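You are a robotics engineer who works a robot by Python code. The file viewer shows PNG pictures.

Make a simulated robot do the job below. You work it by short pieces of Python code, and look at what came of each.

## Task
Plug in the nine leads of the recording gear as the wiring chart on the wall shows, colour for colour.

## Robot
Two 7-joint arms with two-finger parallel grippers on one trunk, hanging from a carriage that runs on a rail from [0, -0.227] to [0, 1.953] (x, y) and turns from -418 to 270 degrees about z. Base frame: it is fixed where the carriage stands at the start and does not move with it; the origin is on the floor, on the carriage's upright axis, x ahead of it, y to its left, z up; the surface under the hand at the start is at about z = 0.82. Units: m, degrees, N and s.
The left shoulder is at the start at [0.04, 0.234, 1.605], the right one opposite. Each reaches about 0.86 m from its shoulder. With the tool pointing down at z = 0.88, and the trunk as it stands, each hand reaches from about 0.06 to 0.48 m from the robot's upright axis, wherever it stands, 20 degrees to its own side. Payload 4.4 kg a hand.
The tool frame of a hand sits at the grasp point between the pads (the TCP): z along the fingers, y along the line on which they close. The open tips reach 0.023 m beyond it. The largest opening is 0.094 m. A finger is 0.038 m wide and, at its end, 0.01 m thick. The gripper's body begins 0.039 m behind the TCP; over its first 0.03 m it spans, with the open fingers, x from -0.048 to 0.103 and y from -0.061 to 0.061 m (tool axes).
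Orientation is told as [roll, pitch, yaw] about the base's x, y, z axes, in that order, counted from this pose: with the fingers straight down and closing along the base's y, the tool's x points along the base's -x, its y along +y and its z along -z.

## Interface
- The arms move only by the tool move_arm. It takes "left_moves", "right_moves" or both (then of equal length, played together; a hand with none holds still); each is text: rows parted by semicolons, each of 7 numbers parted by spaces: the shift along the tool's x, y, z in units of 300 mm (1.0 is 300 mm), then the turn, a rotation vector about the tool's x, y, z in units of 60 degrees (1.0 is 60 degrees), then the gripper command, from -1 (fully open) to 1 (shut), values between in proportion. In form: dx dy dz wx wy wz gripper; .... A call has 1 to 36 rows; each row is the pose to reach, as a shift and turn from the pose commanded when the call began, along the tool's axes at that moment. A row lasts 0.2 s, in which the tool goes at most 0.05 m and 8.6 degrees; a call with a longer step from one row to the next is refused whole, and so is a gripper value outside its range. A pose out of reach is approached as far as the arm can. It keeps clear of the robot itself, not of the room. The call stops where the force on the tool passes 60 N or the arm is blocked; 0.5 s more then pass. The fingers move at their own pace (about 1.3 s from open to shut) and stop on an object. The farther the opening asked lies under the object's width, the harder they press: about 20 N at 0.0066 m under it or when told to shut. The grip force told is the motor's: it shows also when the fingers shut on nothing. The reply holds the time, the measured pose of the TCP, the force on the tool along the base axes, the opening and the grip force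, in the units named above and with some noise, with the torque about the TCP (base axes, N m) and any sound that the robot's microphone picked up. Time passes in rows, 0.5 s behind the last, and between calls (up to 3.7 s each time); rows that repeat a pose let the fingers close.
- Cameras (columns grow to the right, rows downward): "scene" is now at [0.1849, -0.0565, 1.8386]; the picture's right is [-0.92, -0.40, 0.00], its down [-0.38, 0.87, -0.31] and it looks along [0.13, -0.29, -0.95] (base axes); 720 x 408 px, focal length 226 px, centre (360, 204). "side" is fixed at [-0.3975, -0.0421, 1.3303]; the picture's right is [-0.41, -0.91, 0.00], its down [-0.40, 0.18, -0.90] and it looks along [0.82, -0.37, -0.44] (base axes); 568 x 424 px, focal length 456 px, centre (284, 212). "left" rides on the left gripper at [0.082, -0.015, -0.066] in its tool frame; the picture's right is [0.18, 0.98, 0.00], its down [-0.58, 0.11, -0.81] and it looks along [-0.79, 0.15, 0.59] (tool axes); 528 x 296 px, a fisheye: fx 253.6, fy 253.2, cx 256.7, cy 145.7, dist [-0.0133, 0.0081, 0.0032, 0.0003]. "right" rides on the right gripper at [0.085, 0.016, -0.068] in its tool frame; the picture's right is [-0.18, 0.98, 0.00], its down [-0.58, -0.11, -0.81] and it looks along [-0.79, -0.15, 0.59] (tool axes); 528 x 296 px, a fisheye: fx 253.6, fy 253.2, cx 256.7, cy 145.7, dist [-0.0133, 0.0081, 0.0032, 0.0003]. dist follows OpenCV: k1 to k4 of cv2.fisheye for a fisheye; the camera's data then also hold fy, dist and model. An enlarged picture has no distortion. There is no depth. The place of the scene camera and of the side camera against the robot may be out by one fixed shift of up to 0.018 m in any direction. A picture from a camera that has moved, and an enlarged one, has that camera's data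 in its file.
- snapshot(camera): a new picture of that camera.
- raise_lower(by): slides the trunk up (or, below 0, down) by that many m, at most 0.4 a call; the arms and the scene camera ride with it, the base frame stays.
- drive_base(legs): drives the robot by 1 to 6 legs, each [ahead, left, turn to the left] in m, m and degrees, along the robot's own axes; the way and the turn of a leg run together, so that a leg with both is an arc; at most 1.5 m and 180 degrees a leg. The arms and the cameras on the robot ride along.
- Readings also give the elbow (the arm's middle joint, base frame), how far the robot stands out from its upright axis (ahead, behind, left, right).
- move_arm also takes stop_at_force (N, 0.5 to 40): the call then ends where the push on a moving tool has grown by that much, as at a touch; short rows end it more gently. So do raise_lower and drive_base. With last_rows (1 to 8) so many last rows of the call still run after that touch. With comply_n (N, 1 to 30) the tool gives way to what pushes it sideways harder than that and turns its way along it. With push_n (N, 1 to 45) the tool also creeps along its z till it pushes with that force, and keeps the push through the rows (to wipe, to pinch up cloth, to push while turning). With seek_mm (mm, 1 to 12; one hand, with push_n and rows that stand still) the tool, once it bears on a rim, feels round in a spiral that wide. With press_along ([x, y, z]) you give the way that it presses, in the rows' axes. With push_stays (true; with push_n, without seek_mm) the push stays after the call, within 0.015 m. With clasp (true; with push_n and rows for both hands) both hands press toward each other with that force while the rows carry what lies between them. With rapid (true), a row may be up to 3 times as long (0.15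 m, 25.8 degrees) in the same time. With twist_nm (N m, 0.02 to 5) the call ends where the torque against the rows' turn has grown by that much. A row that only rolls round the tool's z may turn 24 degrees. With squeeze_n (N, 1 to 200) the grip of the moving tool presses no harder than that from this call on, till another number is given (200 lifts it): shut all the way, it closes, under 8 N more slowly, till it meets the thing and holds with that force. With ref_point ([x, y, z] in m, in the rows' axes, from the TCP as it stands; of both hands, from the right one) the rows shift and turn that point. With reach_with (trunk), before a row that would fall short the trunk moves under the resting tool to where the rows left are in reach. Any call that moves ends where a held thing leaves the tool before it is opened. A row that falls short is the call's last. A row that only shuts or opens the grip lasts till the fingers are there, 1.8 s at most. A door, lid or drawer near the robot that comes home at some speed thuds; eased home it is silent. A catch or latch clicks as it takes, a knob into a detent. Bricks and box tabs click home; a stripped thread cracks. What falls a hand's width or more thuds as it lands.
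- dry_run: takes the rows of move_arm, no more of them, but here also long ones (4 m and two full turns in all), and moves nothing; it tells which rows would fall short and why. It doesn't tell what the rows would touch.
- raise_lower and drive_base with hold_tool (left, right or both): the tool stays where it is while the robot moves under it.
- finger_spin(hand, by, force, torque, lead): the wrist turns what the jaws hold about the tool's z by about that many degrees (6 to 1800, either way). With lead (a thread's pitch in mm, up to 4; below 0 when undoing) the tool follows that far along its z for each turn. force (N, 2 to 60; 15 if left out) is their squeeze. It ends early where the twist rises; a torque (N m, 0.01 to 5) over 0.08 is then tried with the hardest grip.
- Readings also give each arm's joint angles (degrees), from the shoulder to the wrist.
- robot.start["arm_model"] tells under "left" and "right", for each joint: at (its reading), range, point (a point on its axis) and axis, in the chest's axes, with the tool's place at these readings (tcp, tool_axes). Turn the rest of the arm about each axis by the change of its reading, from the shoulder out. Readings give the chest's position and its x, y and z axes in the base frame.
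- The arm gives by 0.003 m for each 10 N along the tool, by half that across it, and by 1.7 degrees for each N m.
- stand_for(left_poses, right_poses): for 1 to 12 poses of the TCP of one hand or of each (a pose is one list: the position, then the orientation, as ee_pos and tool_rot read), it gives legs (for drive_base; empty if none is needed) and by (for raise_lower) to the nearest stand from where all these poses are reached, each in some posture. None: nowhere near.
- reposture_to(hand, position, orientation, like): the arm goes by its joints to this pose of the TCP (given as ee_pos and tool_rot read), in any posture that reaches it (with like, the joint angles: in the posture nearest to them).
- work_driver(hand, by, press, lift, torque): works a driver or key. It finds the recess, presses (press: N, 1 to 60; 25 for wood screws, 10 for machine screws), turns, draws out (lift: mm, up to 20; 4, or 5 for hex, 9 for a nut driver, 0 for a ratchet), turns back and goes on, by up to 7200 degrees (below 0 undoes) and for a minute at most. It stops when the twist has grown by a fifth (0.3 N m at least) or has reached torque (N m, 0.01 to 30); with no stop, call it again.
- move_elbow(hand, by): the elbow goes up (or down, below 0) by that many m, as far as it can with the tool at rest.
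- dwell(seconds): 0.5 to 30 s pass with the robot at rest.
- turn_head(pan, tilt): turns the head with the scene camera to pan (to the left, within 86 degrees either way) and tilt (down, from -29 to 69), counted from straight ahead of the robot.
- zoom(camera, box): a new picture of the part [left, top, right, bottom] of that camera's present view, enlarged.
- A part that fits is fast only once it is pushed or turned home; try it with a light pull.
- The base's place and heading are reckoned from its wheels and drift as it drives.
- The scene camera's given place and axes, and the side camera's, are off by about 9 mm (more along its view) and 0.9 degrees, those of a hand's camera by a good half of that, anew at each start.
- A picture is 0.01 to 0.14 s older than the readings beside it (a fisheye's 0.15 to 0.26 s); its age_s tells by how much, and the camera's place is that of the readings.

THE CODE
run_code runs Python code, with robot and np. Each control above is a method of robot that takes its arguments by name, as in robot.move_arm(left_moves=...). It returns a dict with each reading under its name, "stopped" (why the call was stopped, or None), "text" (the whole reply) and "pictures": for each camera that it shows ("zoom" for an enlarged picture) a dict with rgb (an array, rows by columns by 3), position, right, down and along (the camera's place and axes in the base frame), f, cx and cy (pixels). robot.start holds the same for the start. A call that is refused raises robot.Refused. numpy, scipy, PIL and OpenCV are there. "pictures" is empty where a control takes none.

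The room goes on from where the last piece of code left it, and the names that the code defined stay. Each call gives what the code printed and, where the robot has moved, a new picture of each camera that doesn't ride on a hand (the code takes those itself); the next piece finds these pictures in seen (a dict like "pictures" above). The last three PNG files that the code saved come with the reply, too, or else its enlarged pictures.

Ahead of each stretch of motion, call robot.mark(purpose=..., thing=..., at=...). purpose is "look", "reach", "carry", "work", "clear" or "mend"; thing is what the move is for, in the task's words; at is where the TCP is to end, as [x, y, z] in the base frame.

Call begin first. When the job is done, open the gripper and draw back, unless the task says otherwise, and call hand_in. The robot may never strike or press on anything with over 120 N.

Request:
begin()

```text
The code runs in /workdir/runs/start0.
time_s: 0.0
left_ee_pos: [0.4439, -0.0638, 1.1139]
left_tool_rot: [-0.1, 0.0, 0.0]
left_wrist_force: [-0.3, 0.6, 0.5]
left_moment: [-0.03, 0.01, 0.0]
left_grip_width: 0.0942
left_finger_force: 0.1
left_joint angles: [31.3, -1.8, -58.4, 72.8, 25.4, -91.6, 55.4]
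left_elbow: [0.2447, 0.1978, 1.2962]
right_ee_pos: [0.3775, -0.4921, 1.1594]
right_tool_rot: [-0.2, 0.1, 0.1]
right_wrist_force: [-0.1, -0.5, -0.5]
right_moment: [0.0, 0.02, -0.01]
right_grip_width: 0.0941
right_finger_force: 0.1
right_joint angles: [2.3, 62.7, -24.0, 96.9, 59.1, -74.6, 17.5]
right_elbow: [0.0735, -0.5607, 1.4238]
trunk travel left (down, up): [-0.742, 0.028]
robot x, y, heading: [-0.0005, -0.0, 0.1]
stands out: [0.498, 0.094, 0.301, 0.639]
chest position: [0.0015, 0.0001, 1.6058]
chest axes: [[1.0, 0.0, 0.0], [0.0, 1.0, 0.0], [0.0, 0.0, 1.0]]
head pan, tilt: [-66.2, 71.7]
at 0 s; pictures: scene, side
```

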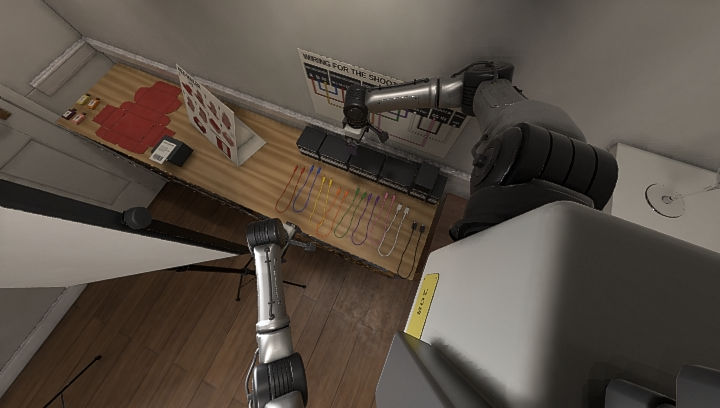

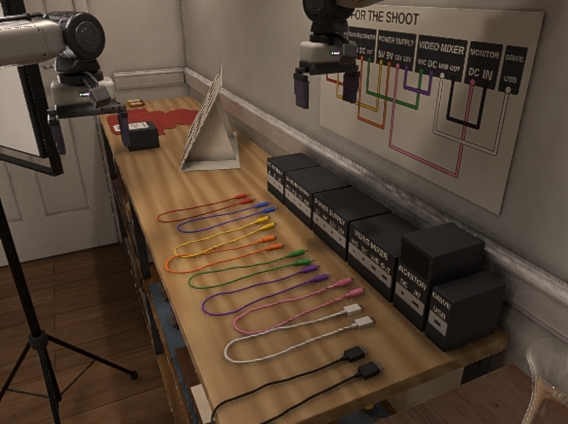

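```python
import numpy as np, cv2
from PIL import Image
print(robot.start.keys())
for k,v in robot.start['pictures'].items():
    print(k,{a:b for a,b in v.items() if a!='rgb'})
print(robot.start['arm_model'])
r=robot.zoom(camera='side',box=[310,0,560,220])
print(r['text'])
r=robot.zoom(camera='side',box=[250,140,520,360])
r=robot.zoom(camera='scene',box=[280,40,480,160])
```

```text
dict_keys(['stopped', 'text', 'time_s', 'left_ee_pos', 'left_tool_rot', 'left_wrist_force', 'left_moment', 'left_grip_width', 'left_finger_force', 'left_joint angles', 'left_elbow', 'right_ee_pos', 'right_tool_rot', 'right_wrist_force', 'right_moment', 'right_grip_width', 'right_finger_force', 'right_joint angles', 'right_elbow', 'trunk travel left (down, up)', 'robot x, y, heading', 'stands out', 'chest position', 'chest axes', 'head pan, tilt', 'pictures', 'arm_model'])
scene {'position': array([ 0.1849, -0.0565,  1.8386]), 'right': array([-0.915 , -0.4034,  0.    ]), 'down': array([-0.3829,  0.8686, -0.3146]), 'along': array([ 0.1269, -0.2878, -0.9492]), 'f': 225.5, 'cx': 360.0, 'cy': 204.0, 'age_s': 0.049}
right {'position': array([ 0.2944, -0.4781,  1.2281]), 'right': array([0.1825, 0.9832, 0.0014]), 'down': array([ 0.582 , -0.1093,  0.8058]), 'along': array([ 0.7924, -0.1463, -0.5922]), 'f': 253.6, 'cx': 256.7, 'cy': 145.7, 'fy': 253.2, 'dist': array([-0.0133,  0.0081,  0.0032,  0.0003]), 'model': 'fisheye', 'age_s': 0.229}
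left {'position': array([ 0.3617, -0.0812,  1.1779]), 'right': array([-1.836e-01,  9.830e-01,  6.000e-04]), 'down': array([0.5817, 0.1082, 0.8062]), 'along': array([ 0.7924,  0.1485, -0.5917]), 'f': 253.6, 'cx': 256.7, 'cy': 145.7, 'fy': 253.2, 'dist': array([-0.0133,  0.0081,  0.0032,  0.0003]), 'model': 'fisheye', 'age_s': 0.223}
side {'position': array([-0.3975, -0.0421,  1.3303]), 'right': array([-0.4127, -0.9109,  0.    ]), 'down': array([-0.4039,  0.183 , -0.8963]), 'along': array([ 0.8164, -0.3699, -0.4434]), 'f': 455.5, 'cx': 284.0, 'cy': 212.0, 'age_s': 0.025}
{'left': {'at': [31.25, -1.77, -58.42, 72.82, 25.36, -91.65, 55.39], 'range': [[-66.0, 170.0], [-23.0, 147.0], [-147.0, 147.0], [2.0, 144.0], [-164.0, 164.0], [-115.0, 115.0], [-172.0, 172.0]], 'point': [[0.04, 0.1614, 0.0], [0.04, 0.2344, 0.0], [0.0983, 0.2309, -0.096], [0.2478, 0.1961, -0.3108], [0.3184, 0.1174, -0.336], [0.4441, -0.0647, -0.3297], [0.4441, -0.0647, -0.3847]], 'axis': [[0.0, -1.0, 0.0], [0.8549, 0.0, 0.5188], [-0.5186, 0.0309, 0.8545], [-0.7367, -0.5234, -0.4281], [-0.5678, 0.8227, -0.0286], [-0.823, -0.568, -0.0001], [0.0, -0.0001, 1.0]], 'slides': [False, False, False, False, False, False, False], 'tcp': [0.4441, -0.0647, -0.4917], 'tool_axes': [[-1.0, 0.0, 0.0], [0.0, 1.0, 0.0001], [0.0, 0.0001, -1.0]]}, 'right': {'at': [2.34, 62.69, -23.97, 96.89, 59.12, -74.59, 17.54], 'range': [[-66.0, 170.0], [-23.0, 147.0], [-147.0, 147.0], [2.0, 144.0], [-164.0, 164.0], [-115.0, 115.0], [-172.0, 172.0]], 'point': [[0.04, -0.1614, 0.0], [0.04, -0.2343, 0.0], [0.0421, -0.3342, -0.0515], [0.076, -0.5613, -0.1818], [0.1758, -0.5578, -0.2249], [0.3792, -0.4933, -0.2838], [0.3792, -0.4933, -0.3388]], 'axis': [[0.0, -1.0, 0.0], [-0.9992, 0.0, -0.0409], [0.0188, -0.8886, -0.4584], [0.3727, -0.4192, 0.8279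], [0.9188, 0.2916, -0.2659], [0.3028, -0.9531, 0.0011], [0.0, -0.0011, -1.0]], 'slides': [False, False, False, False, False, False, False], 'tcp': [0.3792, -0.4934, -0.4458], 'tool_axes': [[-1.0, -0.0014, 0.0], [-0.0014, 1.0, -0.0011], [0.0, -0.0011, -1.0]]}}
1.93 times; it has an f, cx and cy of its own
at 0 s; pictures: 002_zoom.png, 003_zoom.png, 004_zoom.png
```

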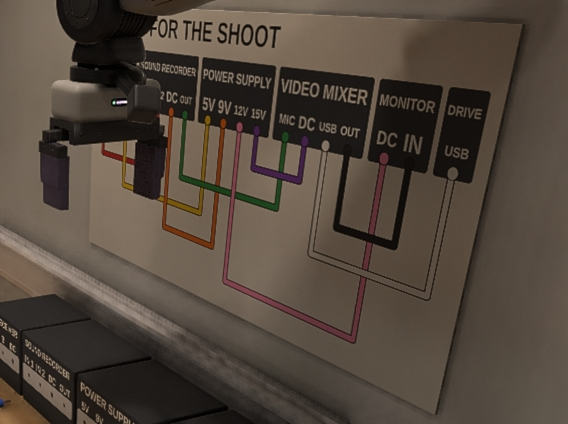

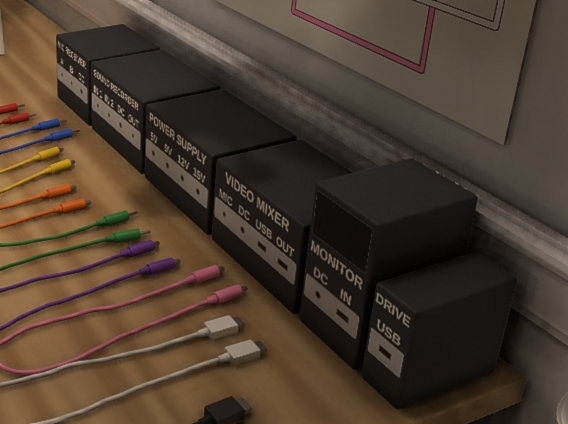

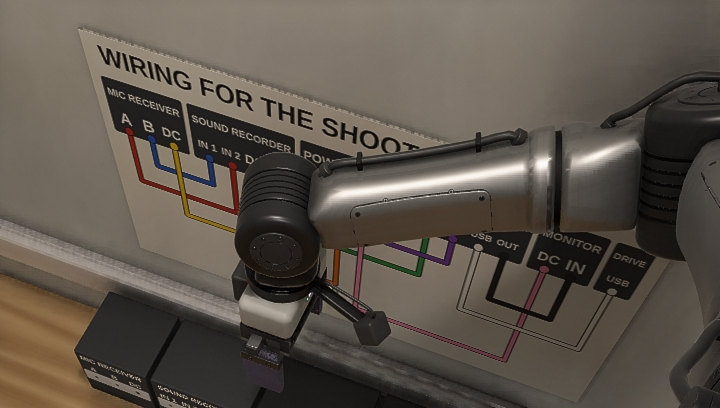

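```python
P0=robot.start['pictures']
def sv(p,name,scale=1):
    im=Image.fromarray(np.asarray(p['rgb']).astype(np.uint8))
    if scale!=1: im=im.resize((int(im.width*scale),int(im.height*scale)),Image.LANCZOS)
    im.save(name)
sv(P0['left'],'l.png',2); sv(P0['right'],'r.png',2)
z=robot.zoom(camera='scene',box=[260,120,460,290]); print(z['pictures'].keys()); sv(z['pictures']['zoom'],'z.png',1.5)
```

```text
dict_keys(['zoom'])
at 0 s; pictures: l.png, r.png, z.png
```

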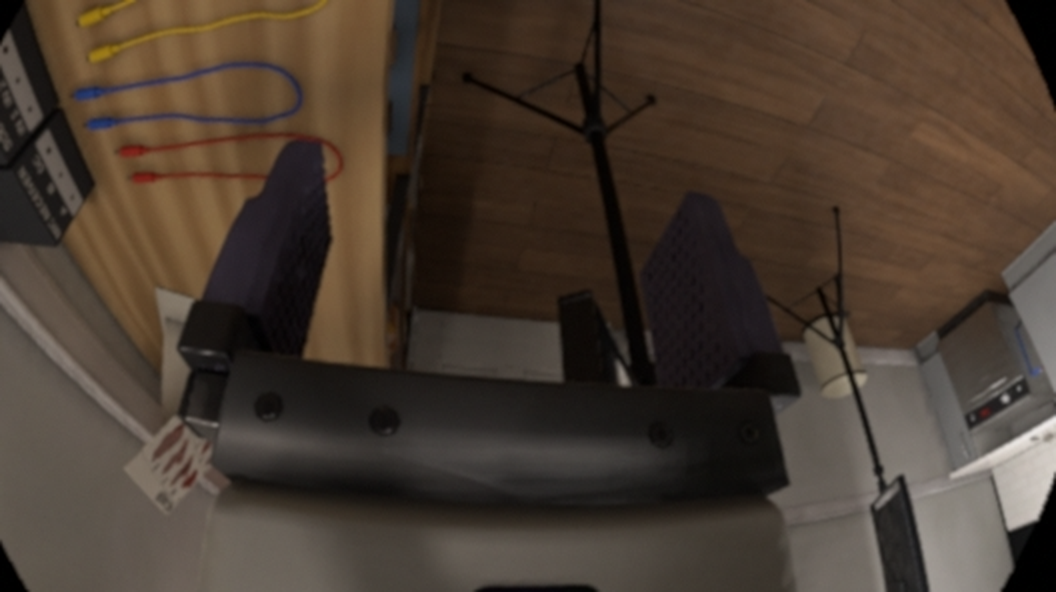

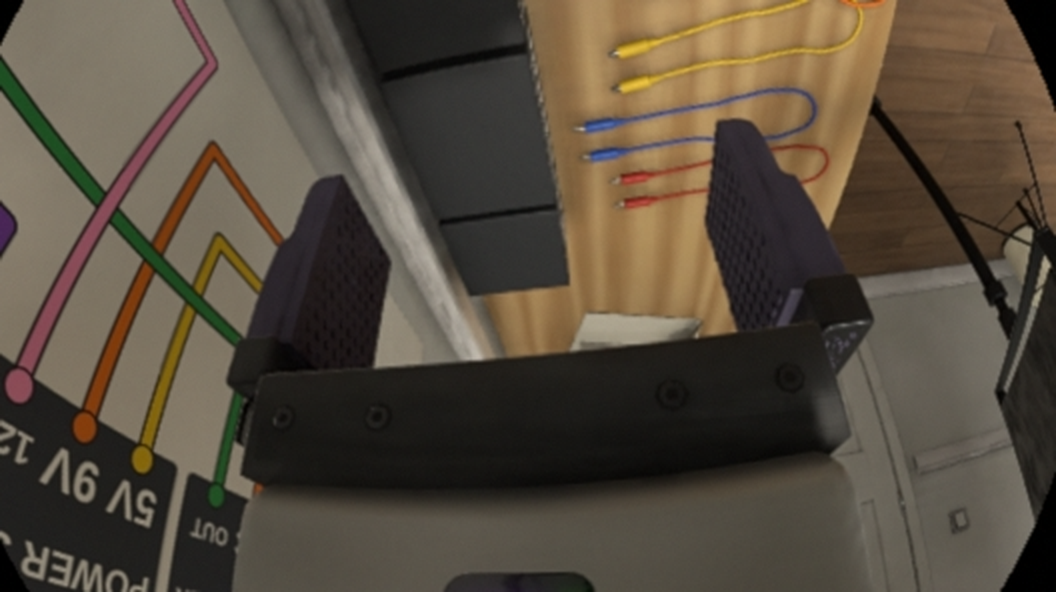

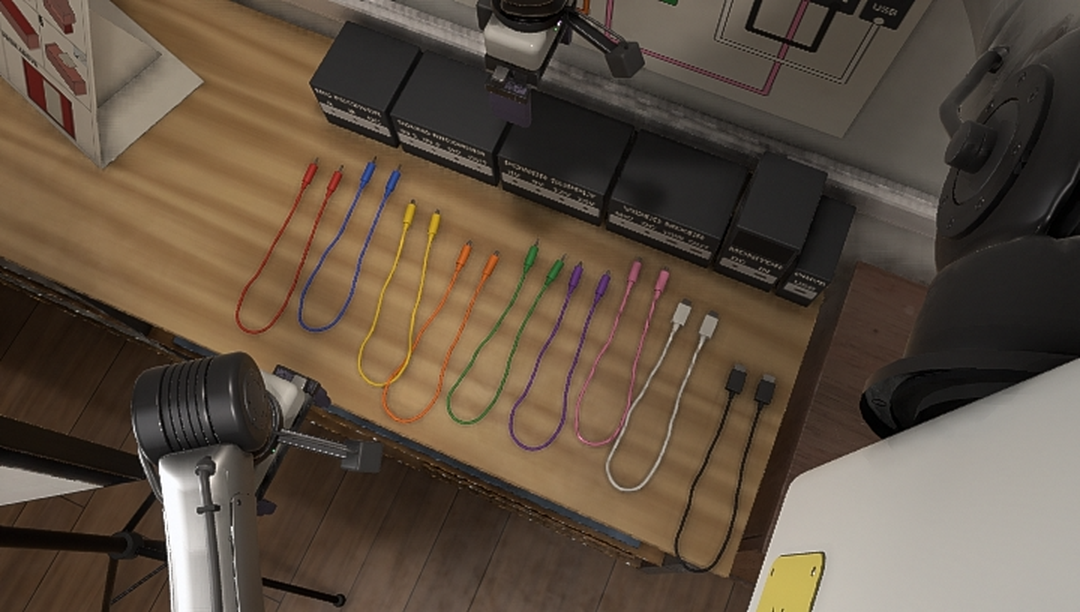

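```python
Z={}
def zm(cam,box,name,scale=1.5):
    z=robot.zoom(camera=cam,box=box)['pictures']['zoom']; Z[name]=z; sv(z,name+'.png',scale); return z
zm('side',[255,150,350,221],'s1',2)
zm('side',[320,200,415,271],'s2',2)
zm('side',[370,255,495,349],'s3',2)
for k in Z: print(k,{a:b for a,b in Z[k].items() if a!='rgb'},Z[k]['rgb'].shape)
```

```text
s1 {'position': array([-0.3975, -0.0421,  1.3303]), 'right': array([-0.4127, -0.9109,  0.    ]), 'down': array([-0.4039,  0.183 , -0.8963]), 'along': array([ 0.8164, -0.3699, -0.4434]), 'f': 2720.2, 'cx': 173.5, 'cy': 370.3, 'age_s': 0.025} (424, 568, 3)
s2 {'position': array([-0.3975, -0.0421,  1.3303]), 'right': array([-0.4127, -0.9109,  0.    ]), 'down': array([-0.4039,  0.183 , -0.8963]), 'along': array([ 0.8164, -0.3699, -0.4434]), 'f': 2720.2, 'cx': -214.6, 'cy': 71.7, 'age_s': 0.025} (424, 568, 3)
s3 {'position': array([-0.3975, -0.0421,  1.3303]), 'right': array([-0.4127, -0.9109,  0.    ]), 'down': array([-0.4039,  0.183 , -0.8963]), 'along': array([ 0.8164, -0.3699, -0.4434]), 'f': 2054.6, 'cx': -385.8, 'cy': -194.0, 'age_s': 0.025} (424, 568, 3)
at 0 s; pictures: s1.png, s2.png, s3.png
```

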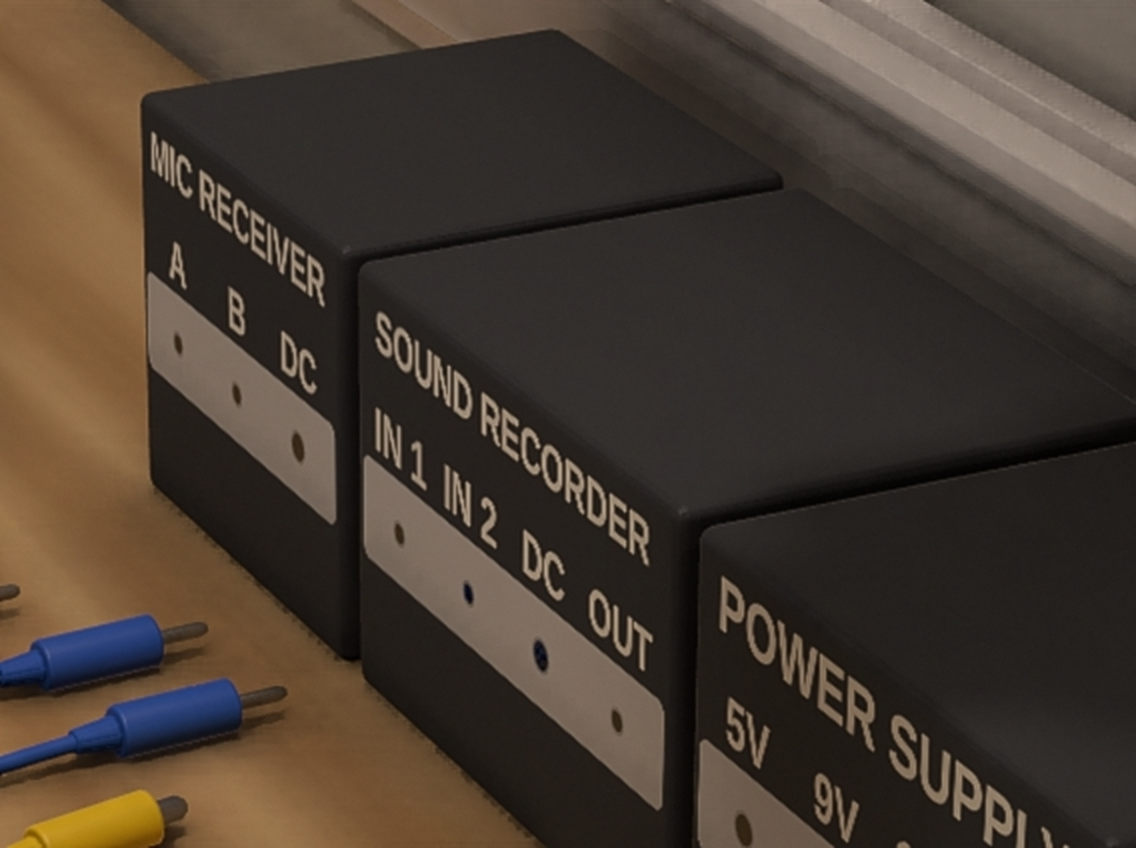

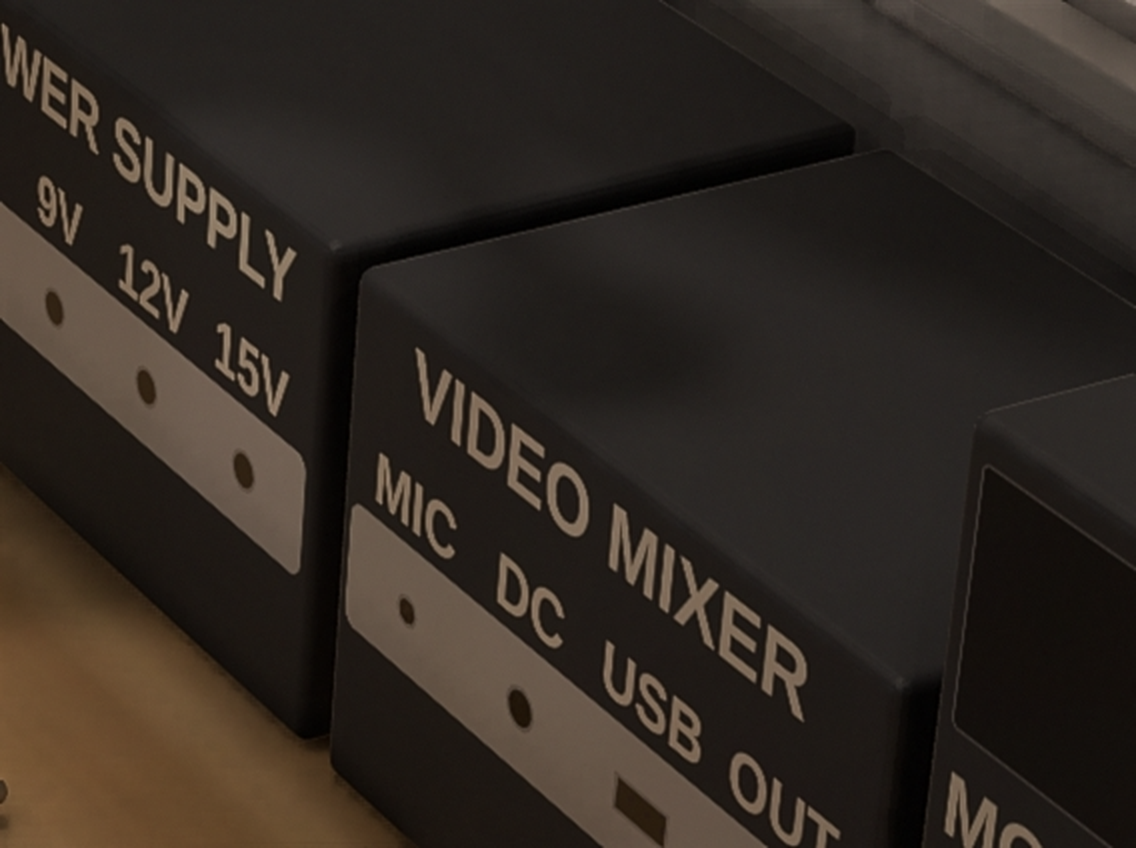

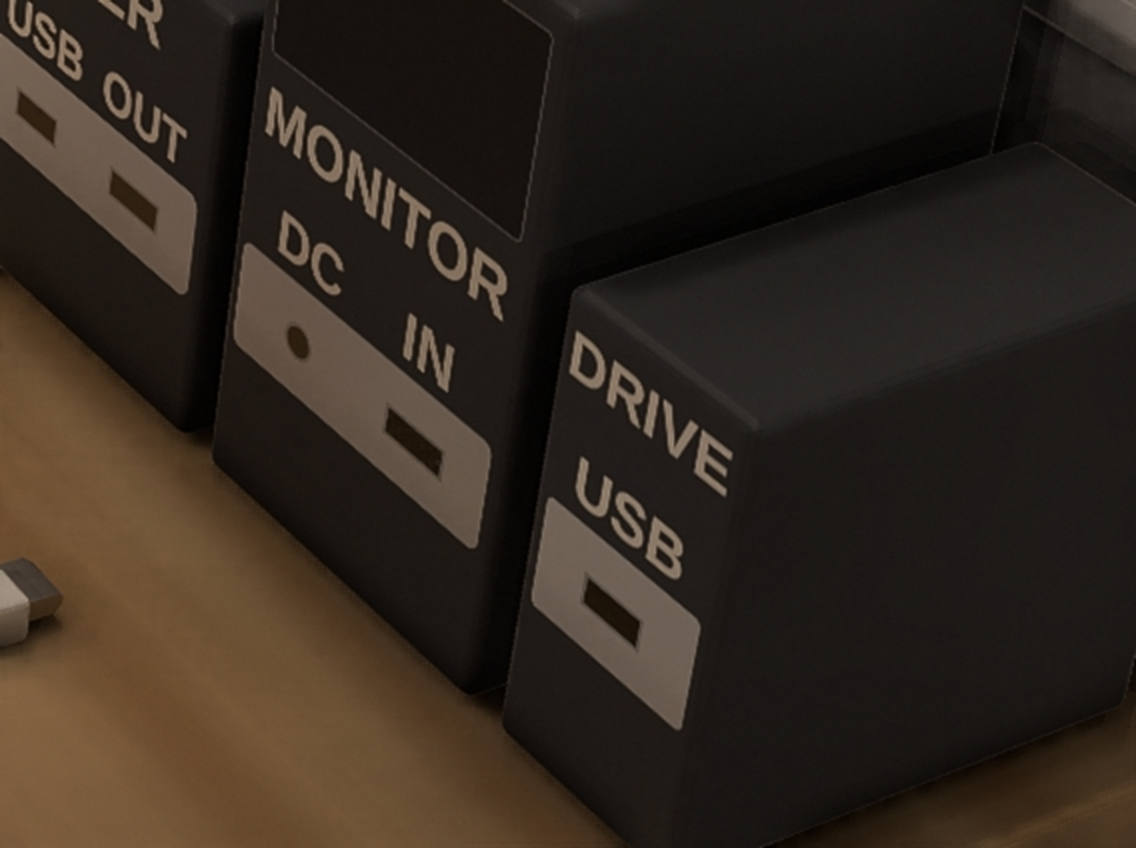

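```python
zm('side',[215,185,310,256],'s4',2)
zm('side',[280,245,375,316],'s5',2)
zm('side',[305,295,420,381],'s6',2)
```

```text
at 0 s; pictures: s4.png, s5.png, s6.png
```

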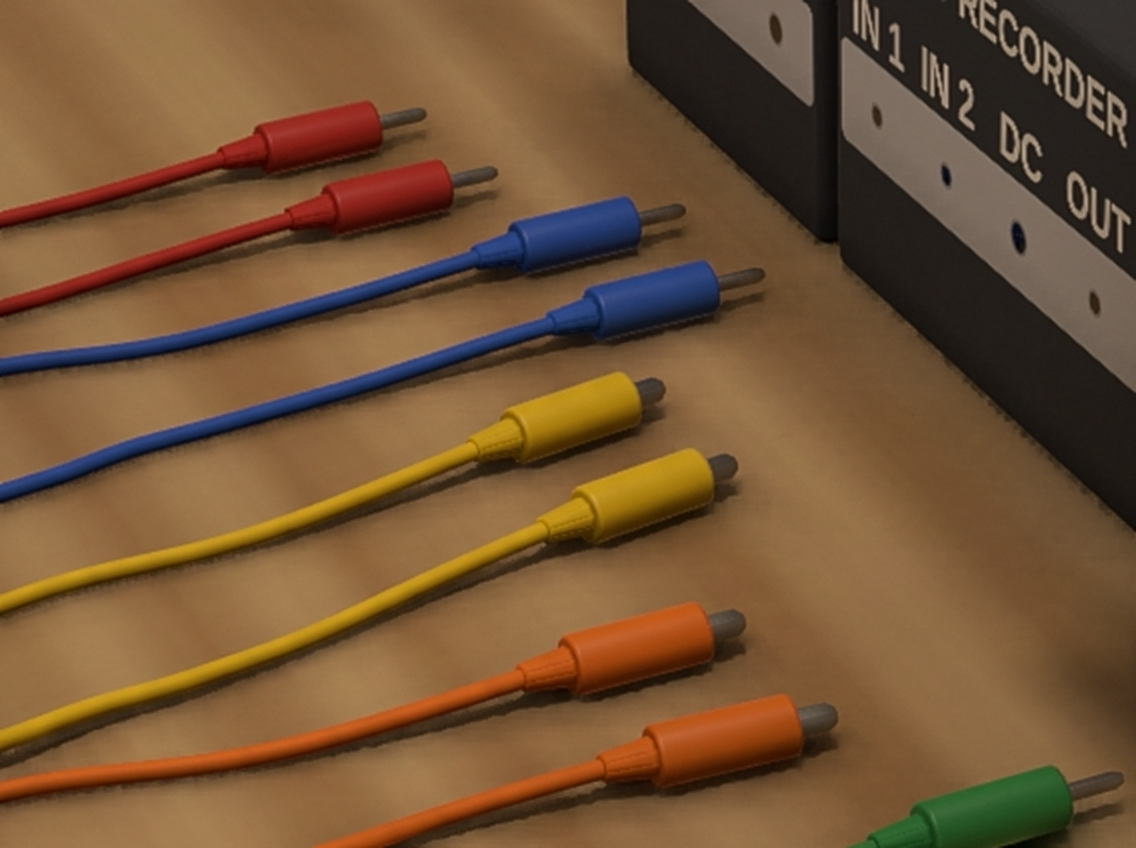

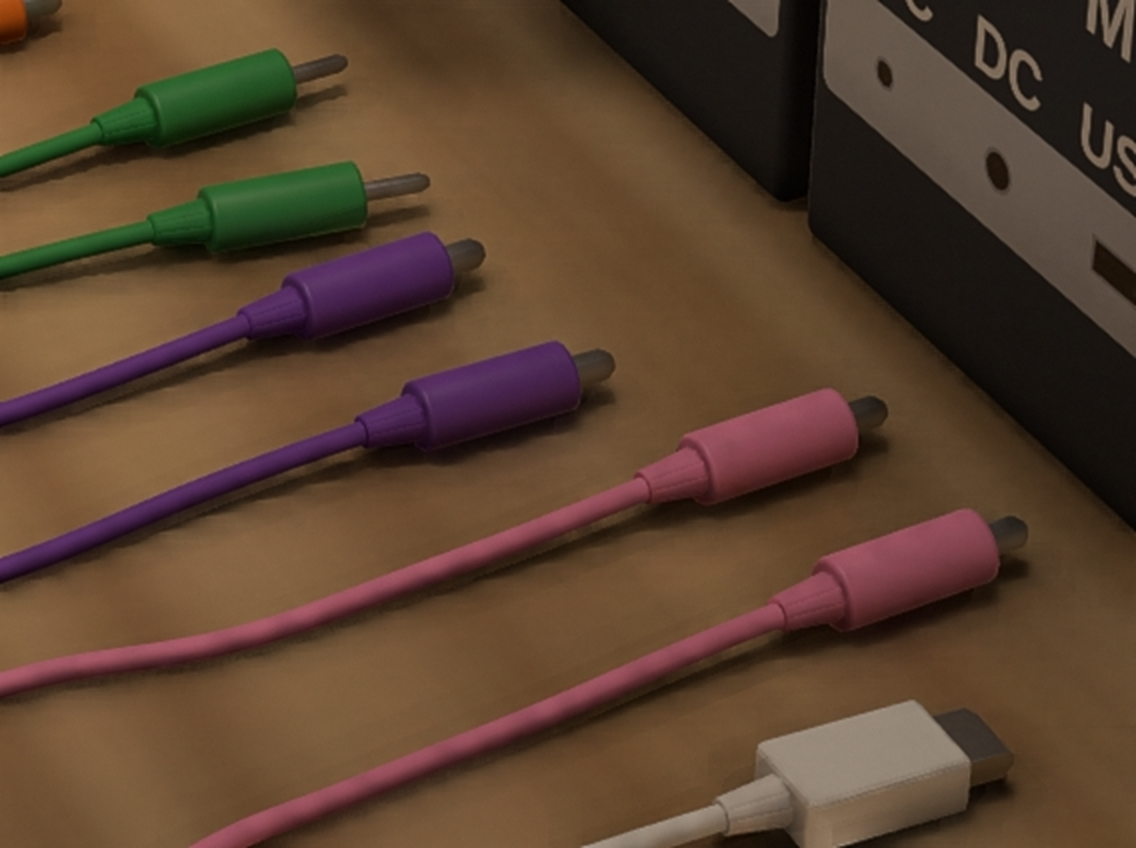

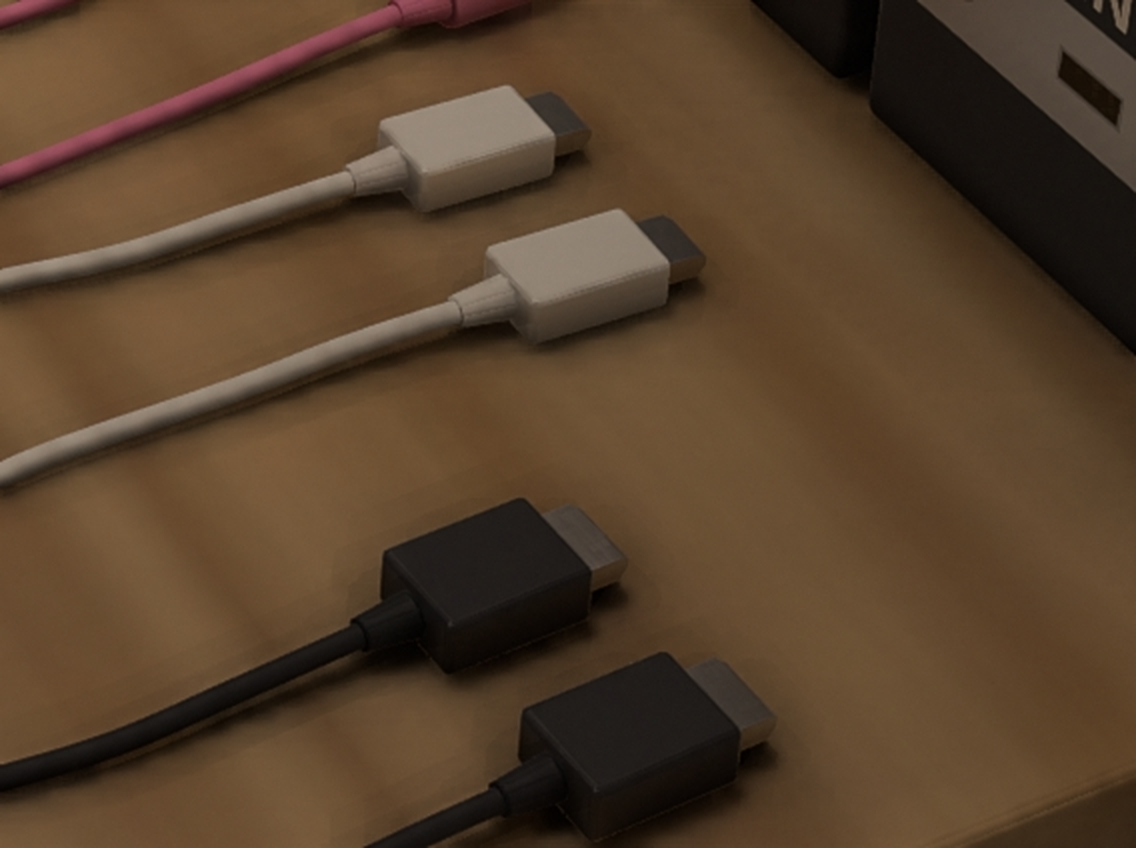

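```python
zm('scene',[280,130,400,198],'c1',2)
zm('scene',[330,150,450,218],'c2',2)
zm('scene',[340,185,460,253],'c3',2)
```

```text
at 0 s; pictures: c1.png, c2.png, c3.png
```

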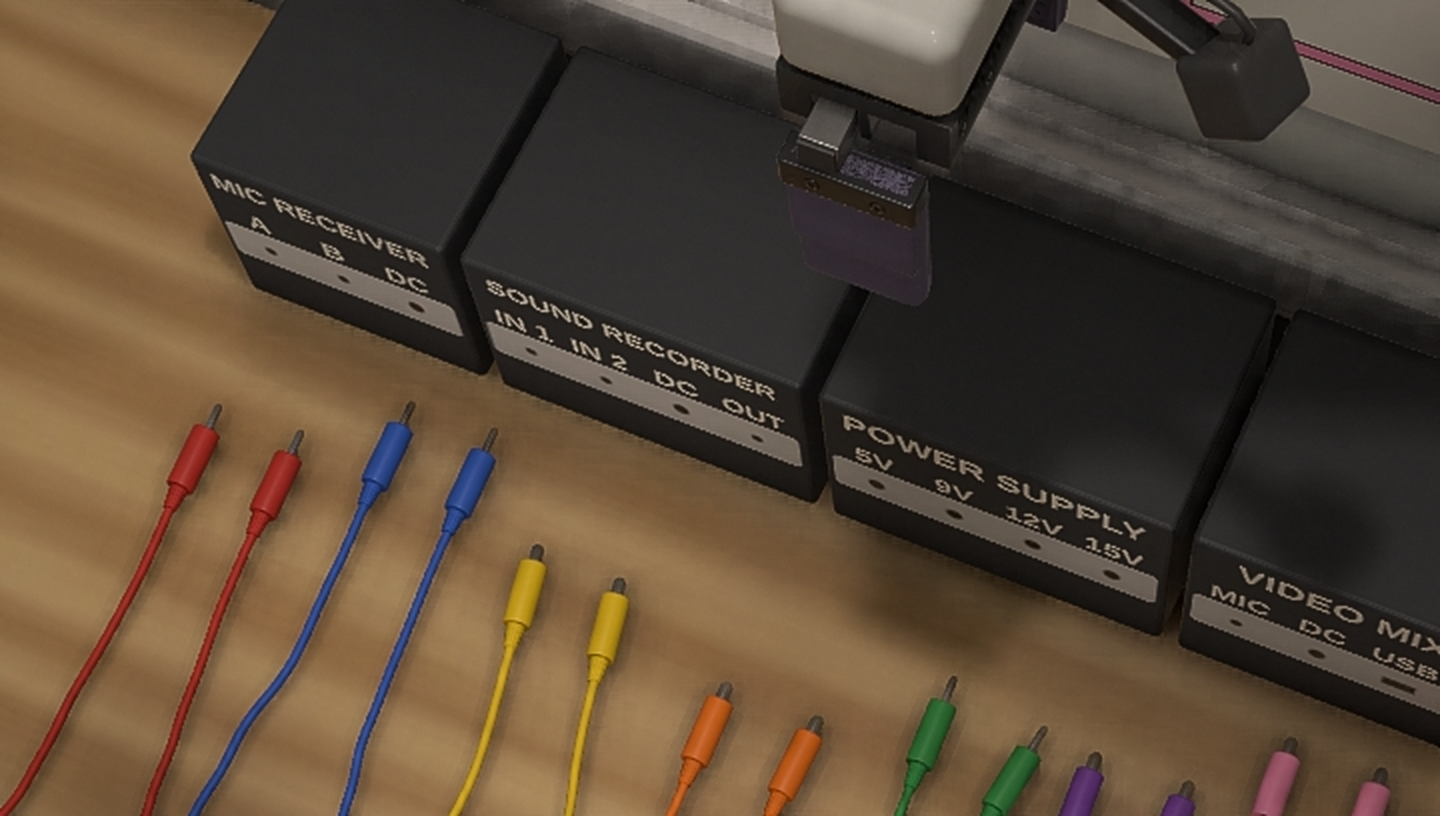

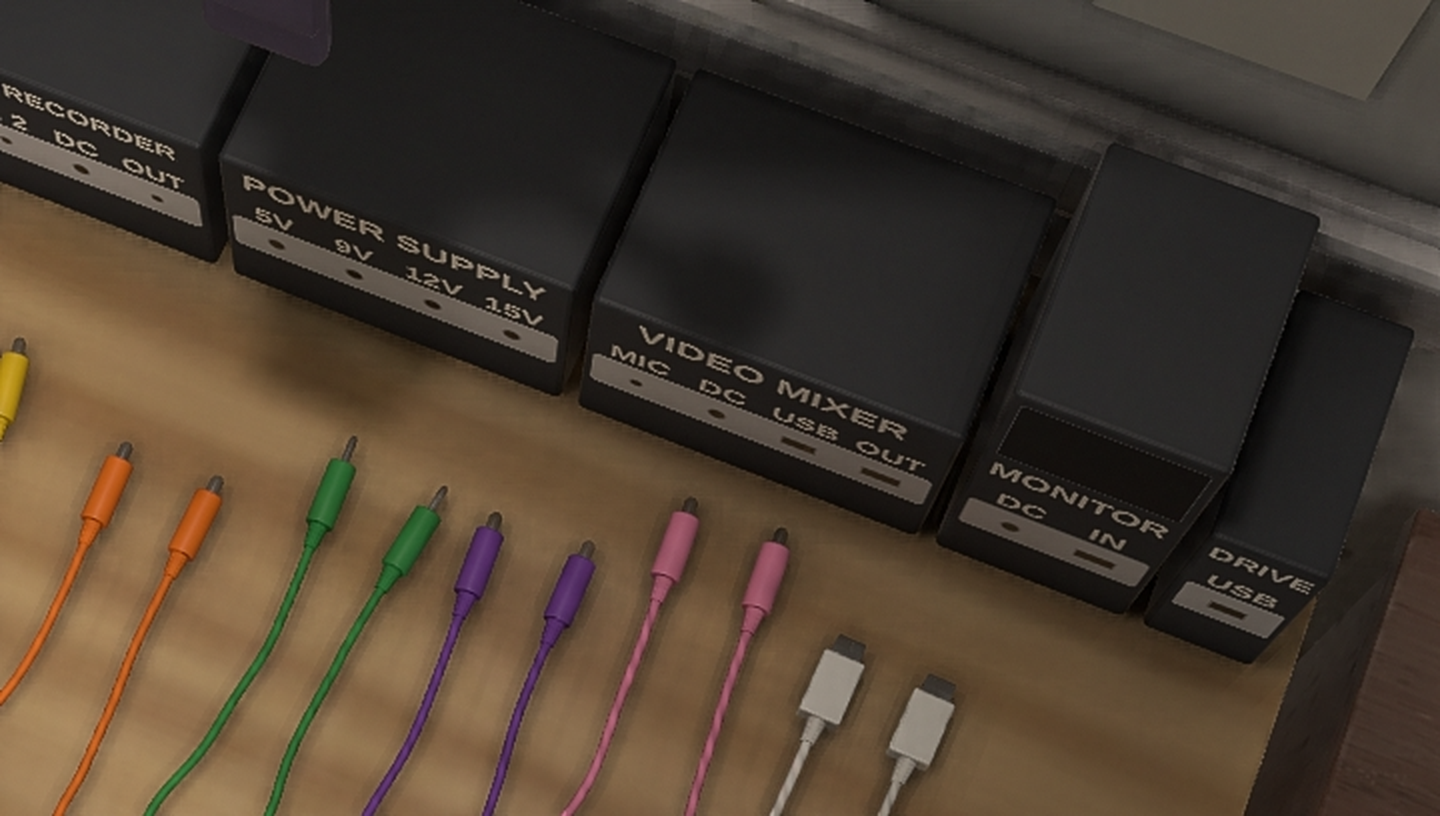

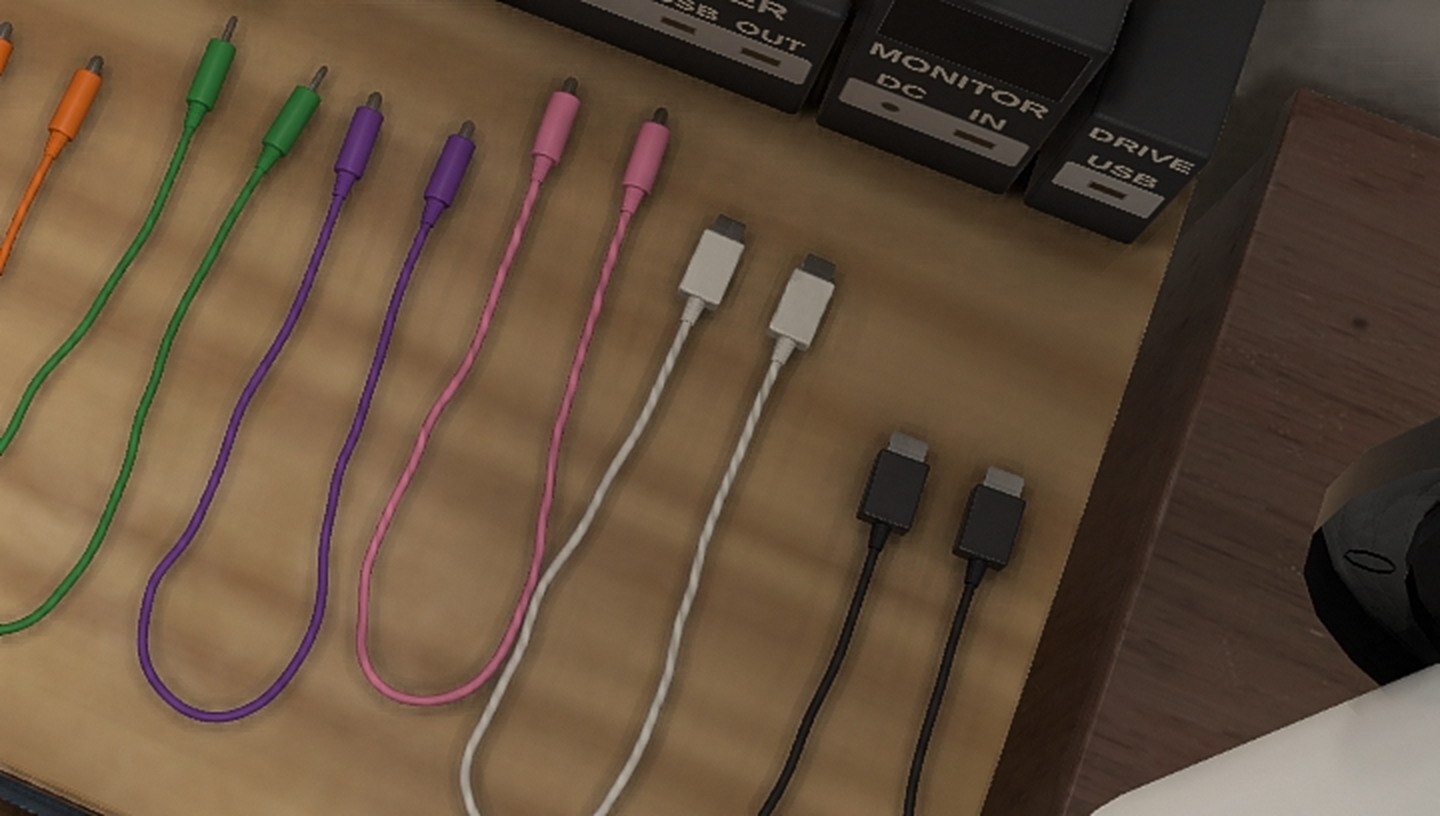

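```python
def ray(p,u,v):
    if p.get('model')=='fisheye':
        K=np.array([[p['f'],0,p['cx']],[0,p['fy'],p['cy']],[0,0,1]])
        xy=cv2.fisheye.undistortPoints(np.array([[[u,v]]],float),K,np.array(p['dist'],float))[0,0]
    else:
        xy=[(u-p['cx'])/p['f'],(v-p['cy'])/p['f']]
    d=np.array(p['right'])*xy[0]+np.array(p['down'])*xy[1]+np.array(p['along'])
    return np.array(p['position'],float),d/np.linalg.norm(d)
def proj(p,X):
    d=np.asarray(X,float)-np.array(p['position'])
    c=np.stack([d@np.array(p['right']),d@np.array(p['down']),d@np.array(p['along'])],-1)
    if p.get('model')=='fisheye':
        r=np.hypot(c[...,0],c[...,1]); th=np.arctan2(r,c[...,2]); k=p['dist']
        td=th*(1+k[0]*th**2+k[1]*th**4+k[2]*th**6+k[3]*th**8)
        return np.stack([p['cx']+p['f']*td*c[...,0]/r,p['cy']+p['fy']*td*c[...,1]/r],-1)
    return np.stack([p['cx']+p['f']*c[...,0]/c[...,2],p['cy']+p['f']*c[...,1]/c[...,2]],-1)
def tri(rays):
    A=np.zeros((3,3));b=np.zeros(3)
    for o,d in rays:
        M=np.eye(3)-np.outer(d,d);A+=M;b+=M@o
    X=np.linalg.solve(A,b)
    return X,[np.linalg.norm(np.cross(X-o,d)) for o,d in rays]
def onz(r,z): o,d=r; return o+d*(z-o[2])/d[2]
def ony(r,y): o,d=r; return o+d*(y-o[1])/d[1]
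def R2(n,u,v): return ray(Z[n],u/2,v/2)
portpx={
'A':(('s1',178,343),('c1',271,252)),'B':(('s1',237,393),('c1',343,279)),'mDC':(('s1',298,446),('c1',416,307)),
'IN1':(('s1',399,533),('c1',531,351)),'IN2':(('s1',468,593),('c1',606,380)),'rDC':(('s1',541,655),('c1',681,409)),'rOUT':(('s1',617,720),('c1',757,438)),
'5V':(('s1',743,829),('c1',877,484)),'9V':(('s2',54,308),('c1',954,514)),'12V':(('s2',147,386),('c1',1032,544)),'15V':(('s2',244,470),('c1',1111,574)),
'MIC':(('s2',407,610),('c2',637,383)),'vDC':(('s2',520,708),('c2',717,414)),'vUSB':(('s3',36,116),('c2',798,445)),'vOUT':(('s3',133,201),('c2',880,477)),
'oDC':(('s3',298,342),('c2',1010,527)),'oIN':(('s3',414,442),('c2',1094,559)),'dUSB':(('s3',612,611),('c2',1227,611))}
np.set_printoptions(precision=4,suppress=True,linewidth=150)
port0={}
for k,(a,b) in portpx.items():
    X,e=tri([R2(*a),R2(*b)]);port0[k]=X;print(k,X,np.round(e,4))
tippx={'red1':(('s4',426,114),('c1',219,405)),'red2':(('s4',498,172),('c1',301,431)),'blue1':(('s4',685,210),('c1',412,402)),'blue2':(('s4',765,273),('c1',495,429)),
'yel1':(('s4',665,388),('c1',539,545)),'yel2':(('s4',738,464),('c1',620,578)),'or1':(('s4',746,621),('c1',726,682)),'or2':(('s4',838,714),('c1',819,716)),
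'gr1':(('s5',347,62),('c2',354,437)),'gr2':(('s5',430,181),('c2',445,487)),'pu1':(('s5',485,251),('c2',496,513)),'pu2':(('s5',614,362),('c2',590,541)),
'pk1':(('s5',887,409),('c2',692,498)),'pk2':(('s5',1028,530),('c2',782,528)),'wh1':(('s6',573,117),('c2',852,640)),'wh2':(('s6',687,241),('c2',941,679)),
'bk1':(('s6',604,534),('c3',910,437)),'bk2':(('s6',749,688),('c3',1006,472))}
tip0={}
for k,(a,b) in tippx.items():
    X,e=tri([R2(*a),R2(*b)]);tip0[k]=X;print(k,X,np.round(e,4))
```

```text
A [ 0.6928 -0.4943  0.8507] [0.0014 0.0014]
B [ 0.6593 -0.4949  0.8508] [0.0015 0.0015]
mDC [ 0.6255 -0.4953  0.8508] [0.0016 0.0016]
IN1 [ 0.5727 -0.4958  0.8511] [0.0018 0.0018]
IN2 [ 0.5385 -0.4961  0.8512] [0.0019 0.0019]
rDC [ 0.5046 -0.4965  0.8513] [0.0019 0.0019]
rOUT [ 0.4705 -0.4968  0.8517] [0.002 0.002]
5V [ 0.4173 -0.4971  0.8521] [0.0022 0.0022]
9V [ 0.3836 -0.4976  0.8518] [0.0022 0.0022]
12V [ 0.3495 -0.498   0.8521] [0.0021 0.0021]
15V [ 0.3155 -0.4984  0.8522] [0.0023 0.0023]
MIC [ 0.2616 -0.4983  0.8533] [0.0025 0.0025]
vDC [ 0.2277 -0.4987  0.8532] [0.0025 0.0025]
vUSB [ 0.1938 -0.499   0.8534] [0.0026 0.0026]
vOUT [ 0.1597 -0.4993  0.8533] [0.0027 0.0027]
oDC [ 0.1063 -0.4995  0.8541] [0.0028 0.0028]
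oIN [ 0.0722 -0.5     0.8541] [0.0029 0.0029]
dUSB [ 0.0187 -0.4999  0.8551] [0.003 0.003]
red1 [ 0.6982 -0.4377  0.8106] [0.0014 0.0014]
red2 [ 0.6603 -0.4408  0.811 ] [0.0013 0.0013]
blue1 [ 0.6235 -0.4717  0.8112] [0.0015 0.0015]
blue2 [ 0.5852 -0.4744  0.8118] [0.0014 0.0014]
yel1 [ 0.5442 -0.4335  0.8112] [0.0016 0.0016]
yel2 [ 0.5066 -0.4338  0.8111] [0.0015 0.0015]
or1 [ 0.4463 -0.4093  0.811 ] [0.0015 0.0015]
or2 [ 0.405  -0.4103  0.8121] [0.0018 0.0018]
gr1 [ 0.3615 -0.4481  0.8125] [0.0018 0.0018]
gr2 [ 0.3187 -0.4427  0.813 ] [0.0019 0.0019]
pu1 [ 0.2953 -0.4409  0.8126] [0.0018 0.0018]
pu2 [ 0.2559 -0.4444  0.8132] [0.0022 0.0022]
pk1 [ 0.225  -0.4784  0.8134] [0.0021 0.0021]
pk2 [ 0.1869 -0.4809  0.8136] [0.0022 0.0022]
wh1 [ 0.1444 -0.4468  0.8137] [0.0027 0.0027]
wh2 [ 0.1064 -0.4456  0.8141] [0.0027 0.0027]
bk1 [ 0.0501 -0.3907  0.8157] [0.0027 0.0027]
bk2 [ 0.0118 -0.3919  0.8168] [0.0029 0.0029]
at 0 s; pictures: none, as the robot has not moved
```

```python
zm('side',[150,215,245,286],'s7',2)
zm('side',[195,290,310,376],'s8',2)
zm('side',[285,40,380,111],'s9',2)
```

```text
at 0 s; pictures: s7.png, s8.png, s9.png
```

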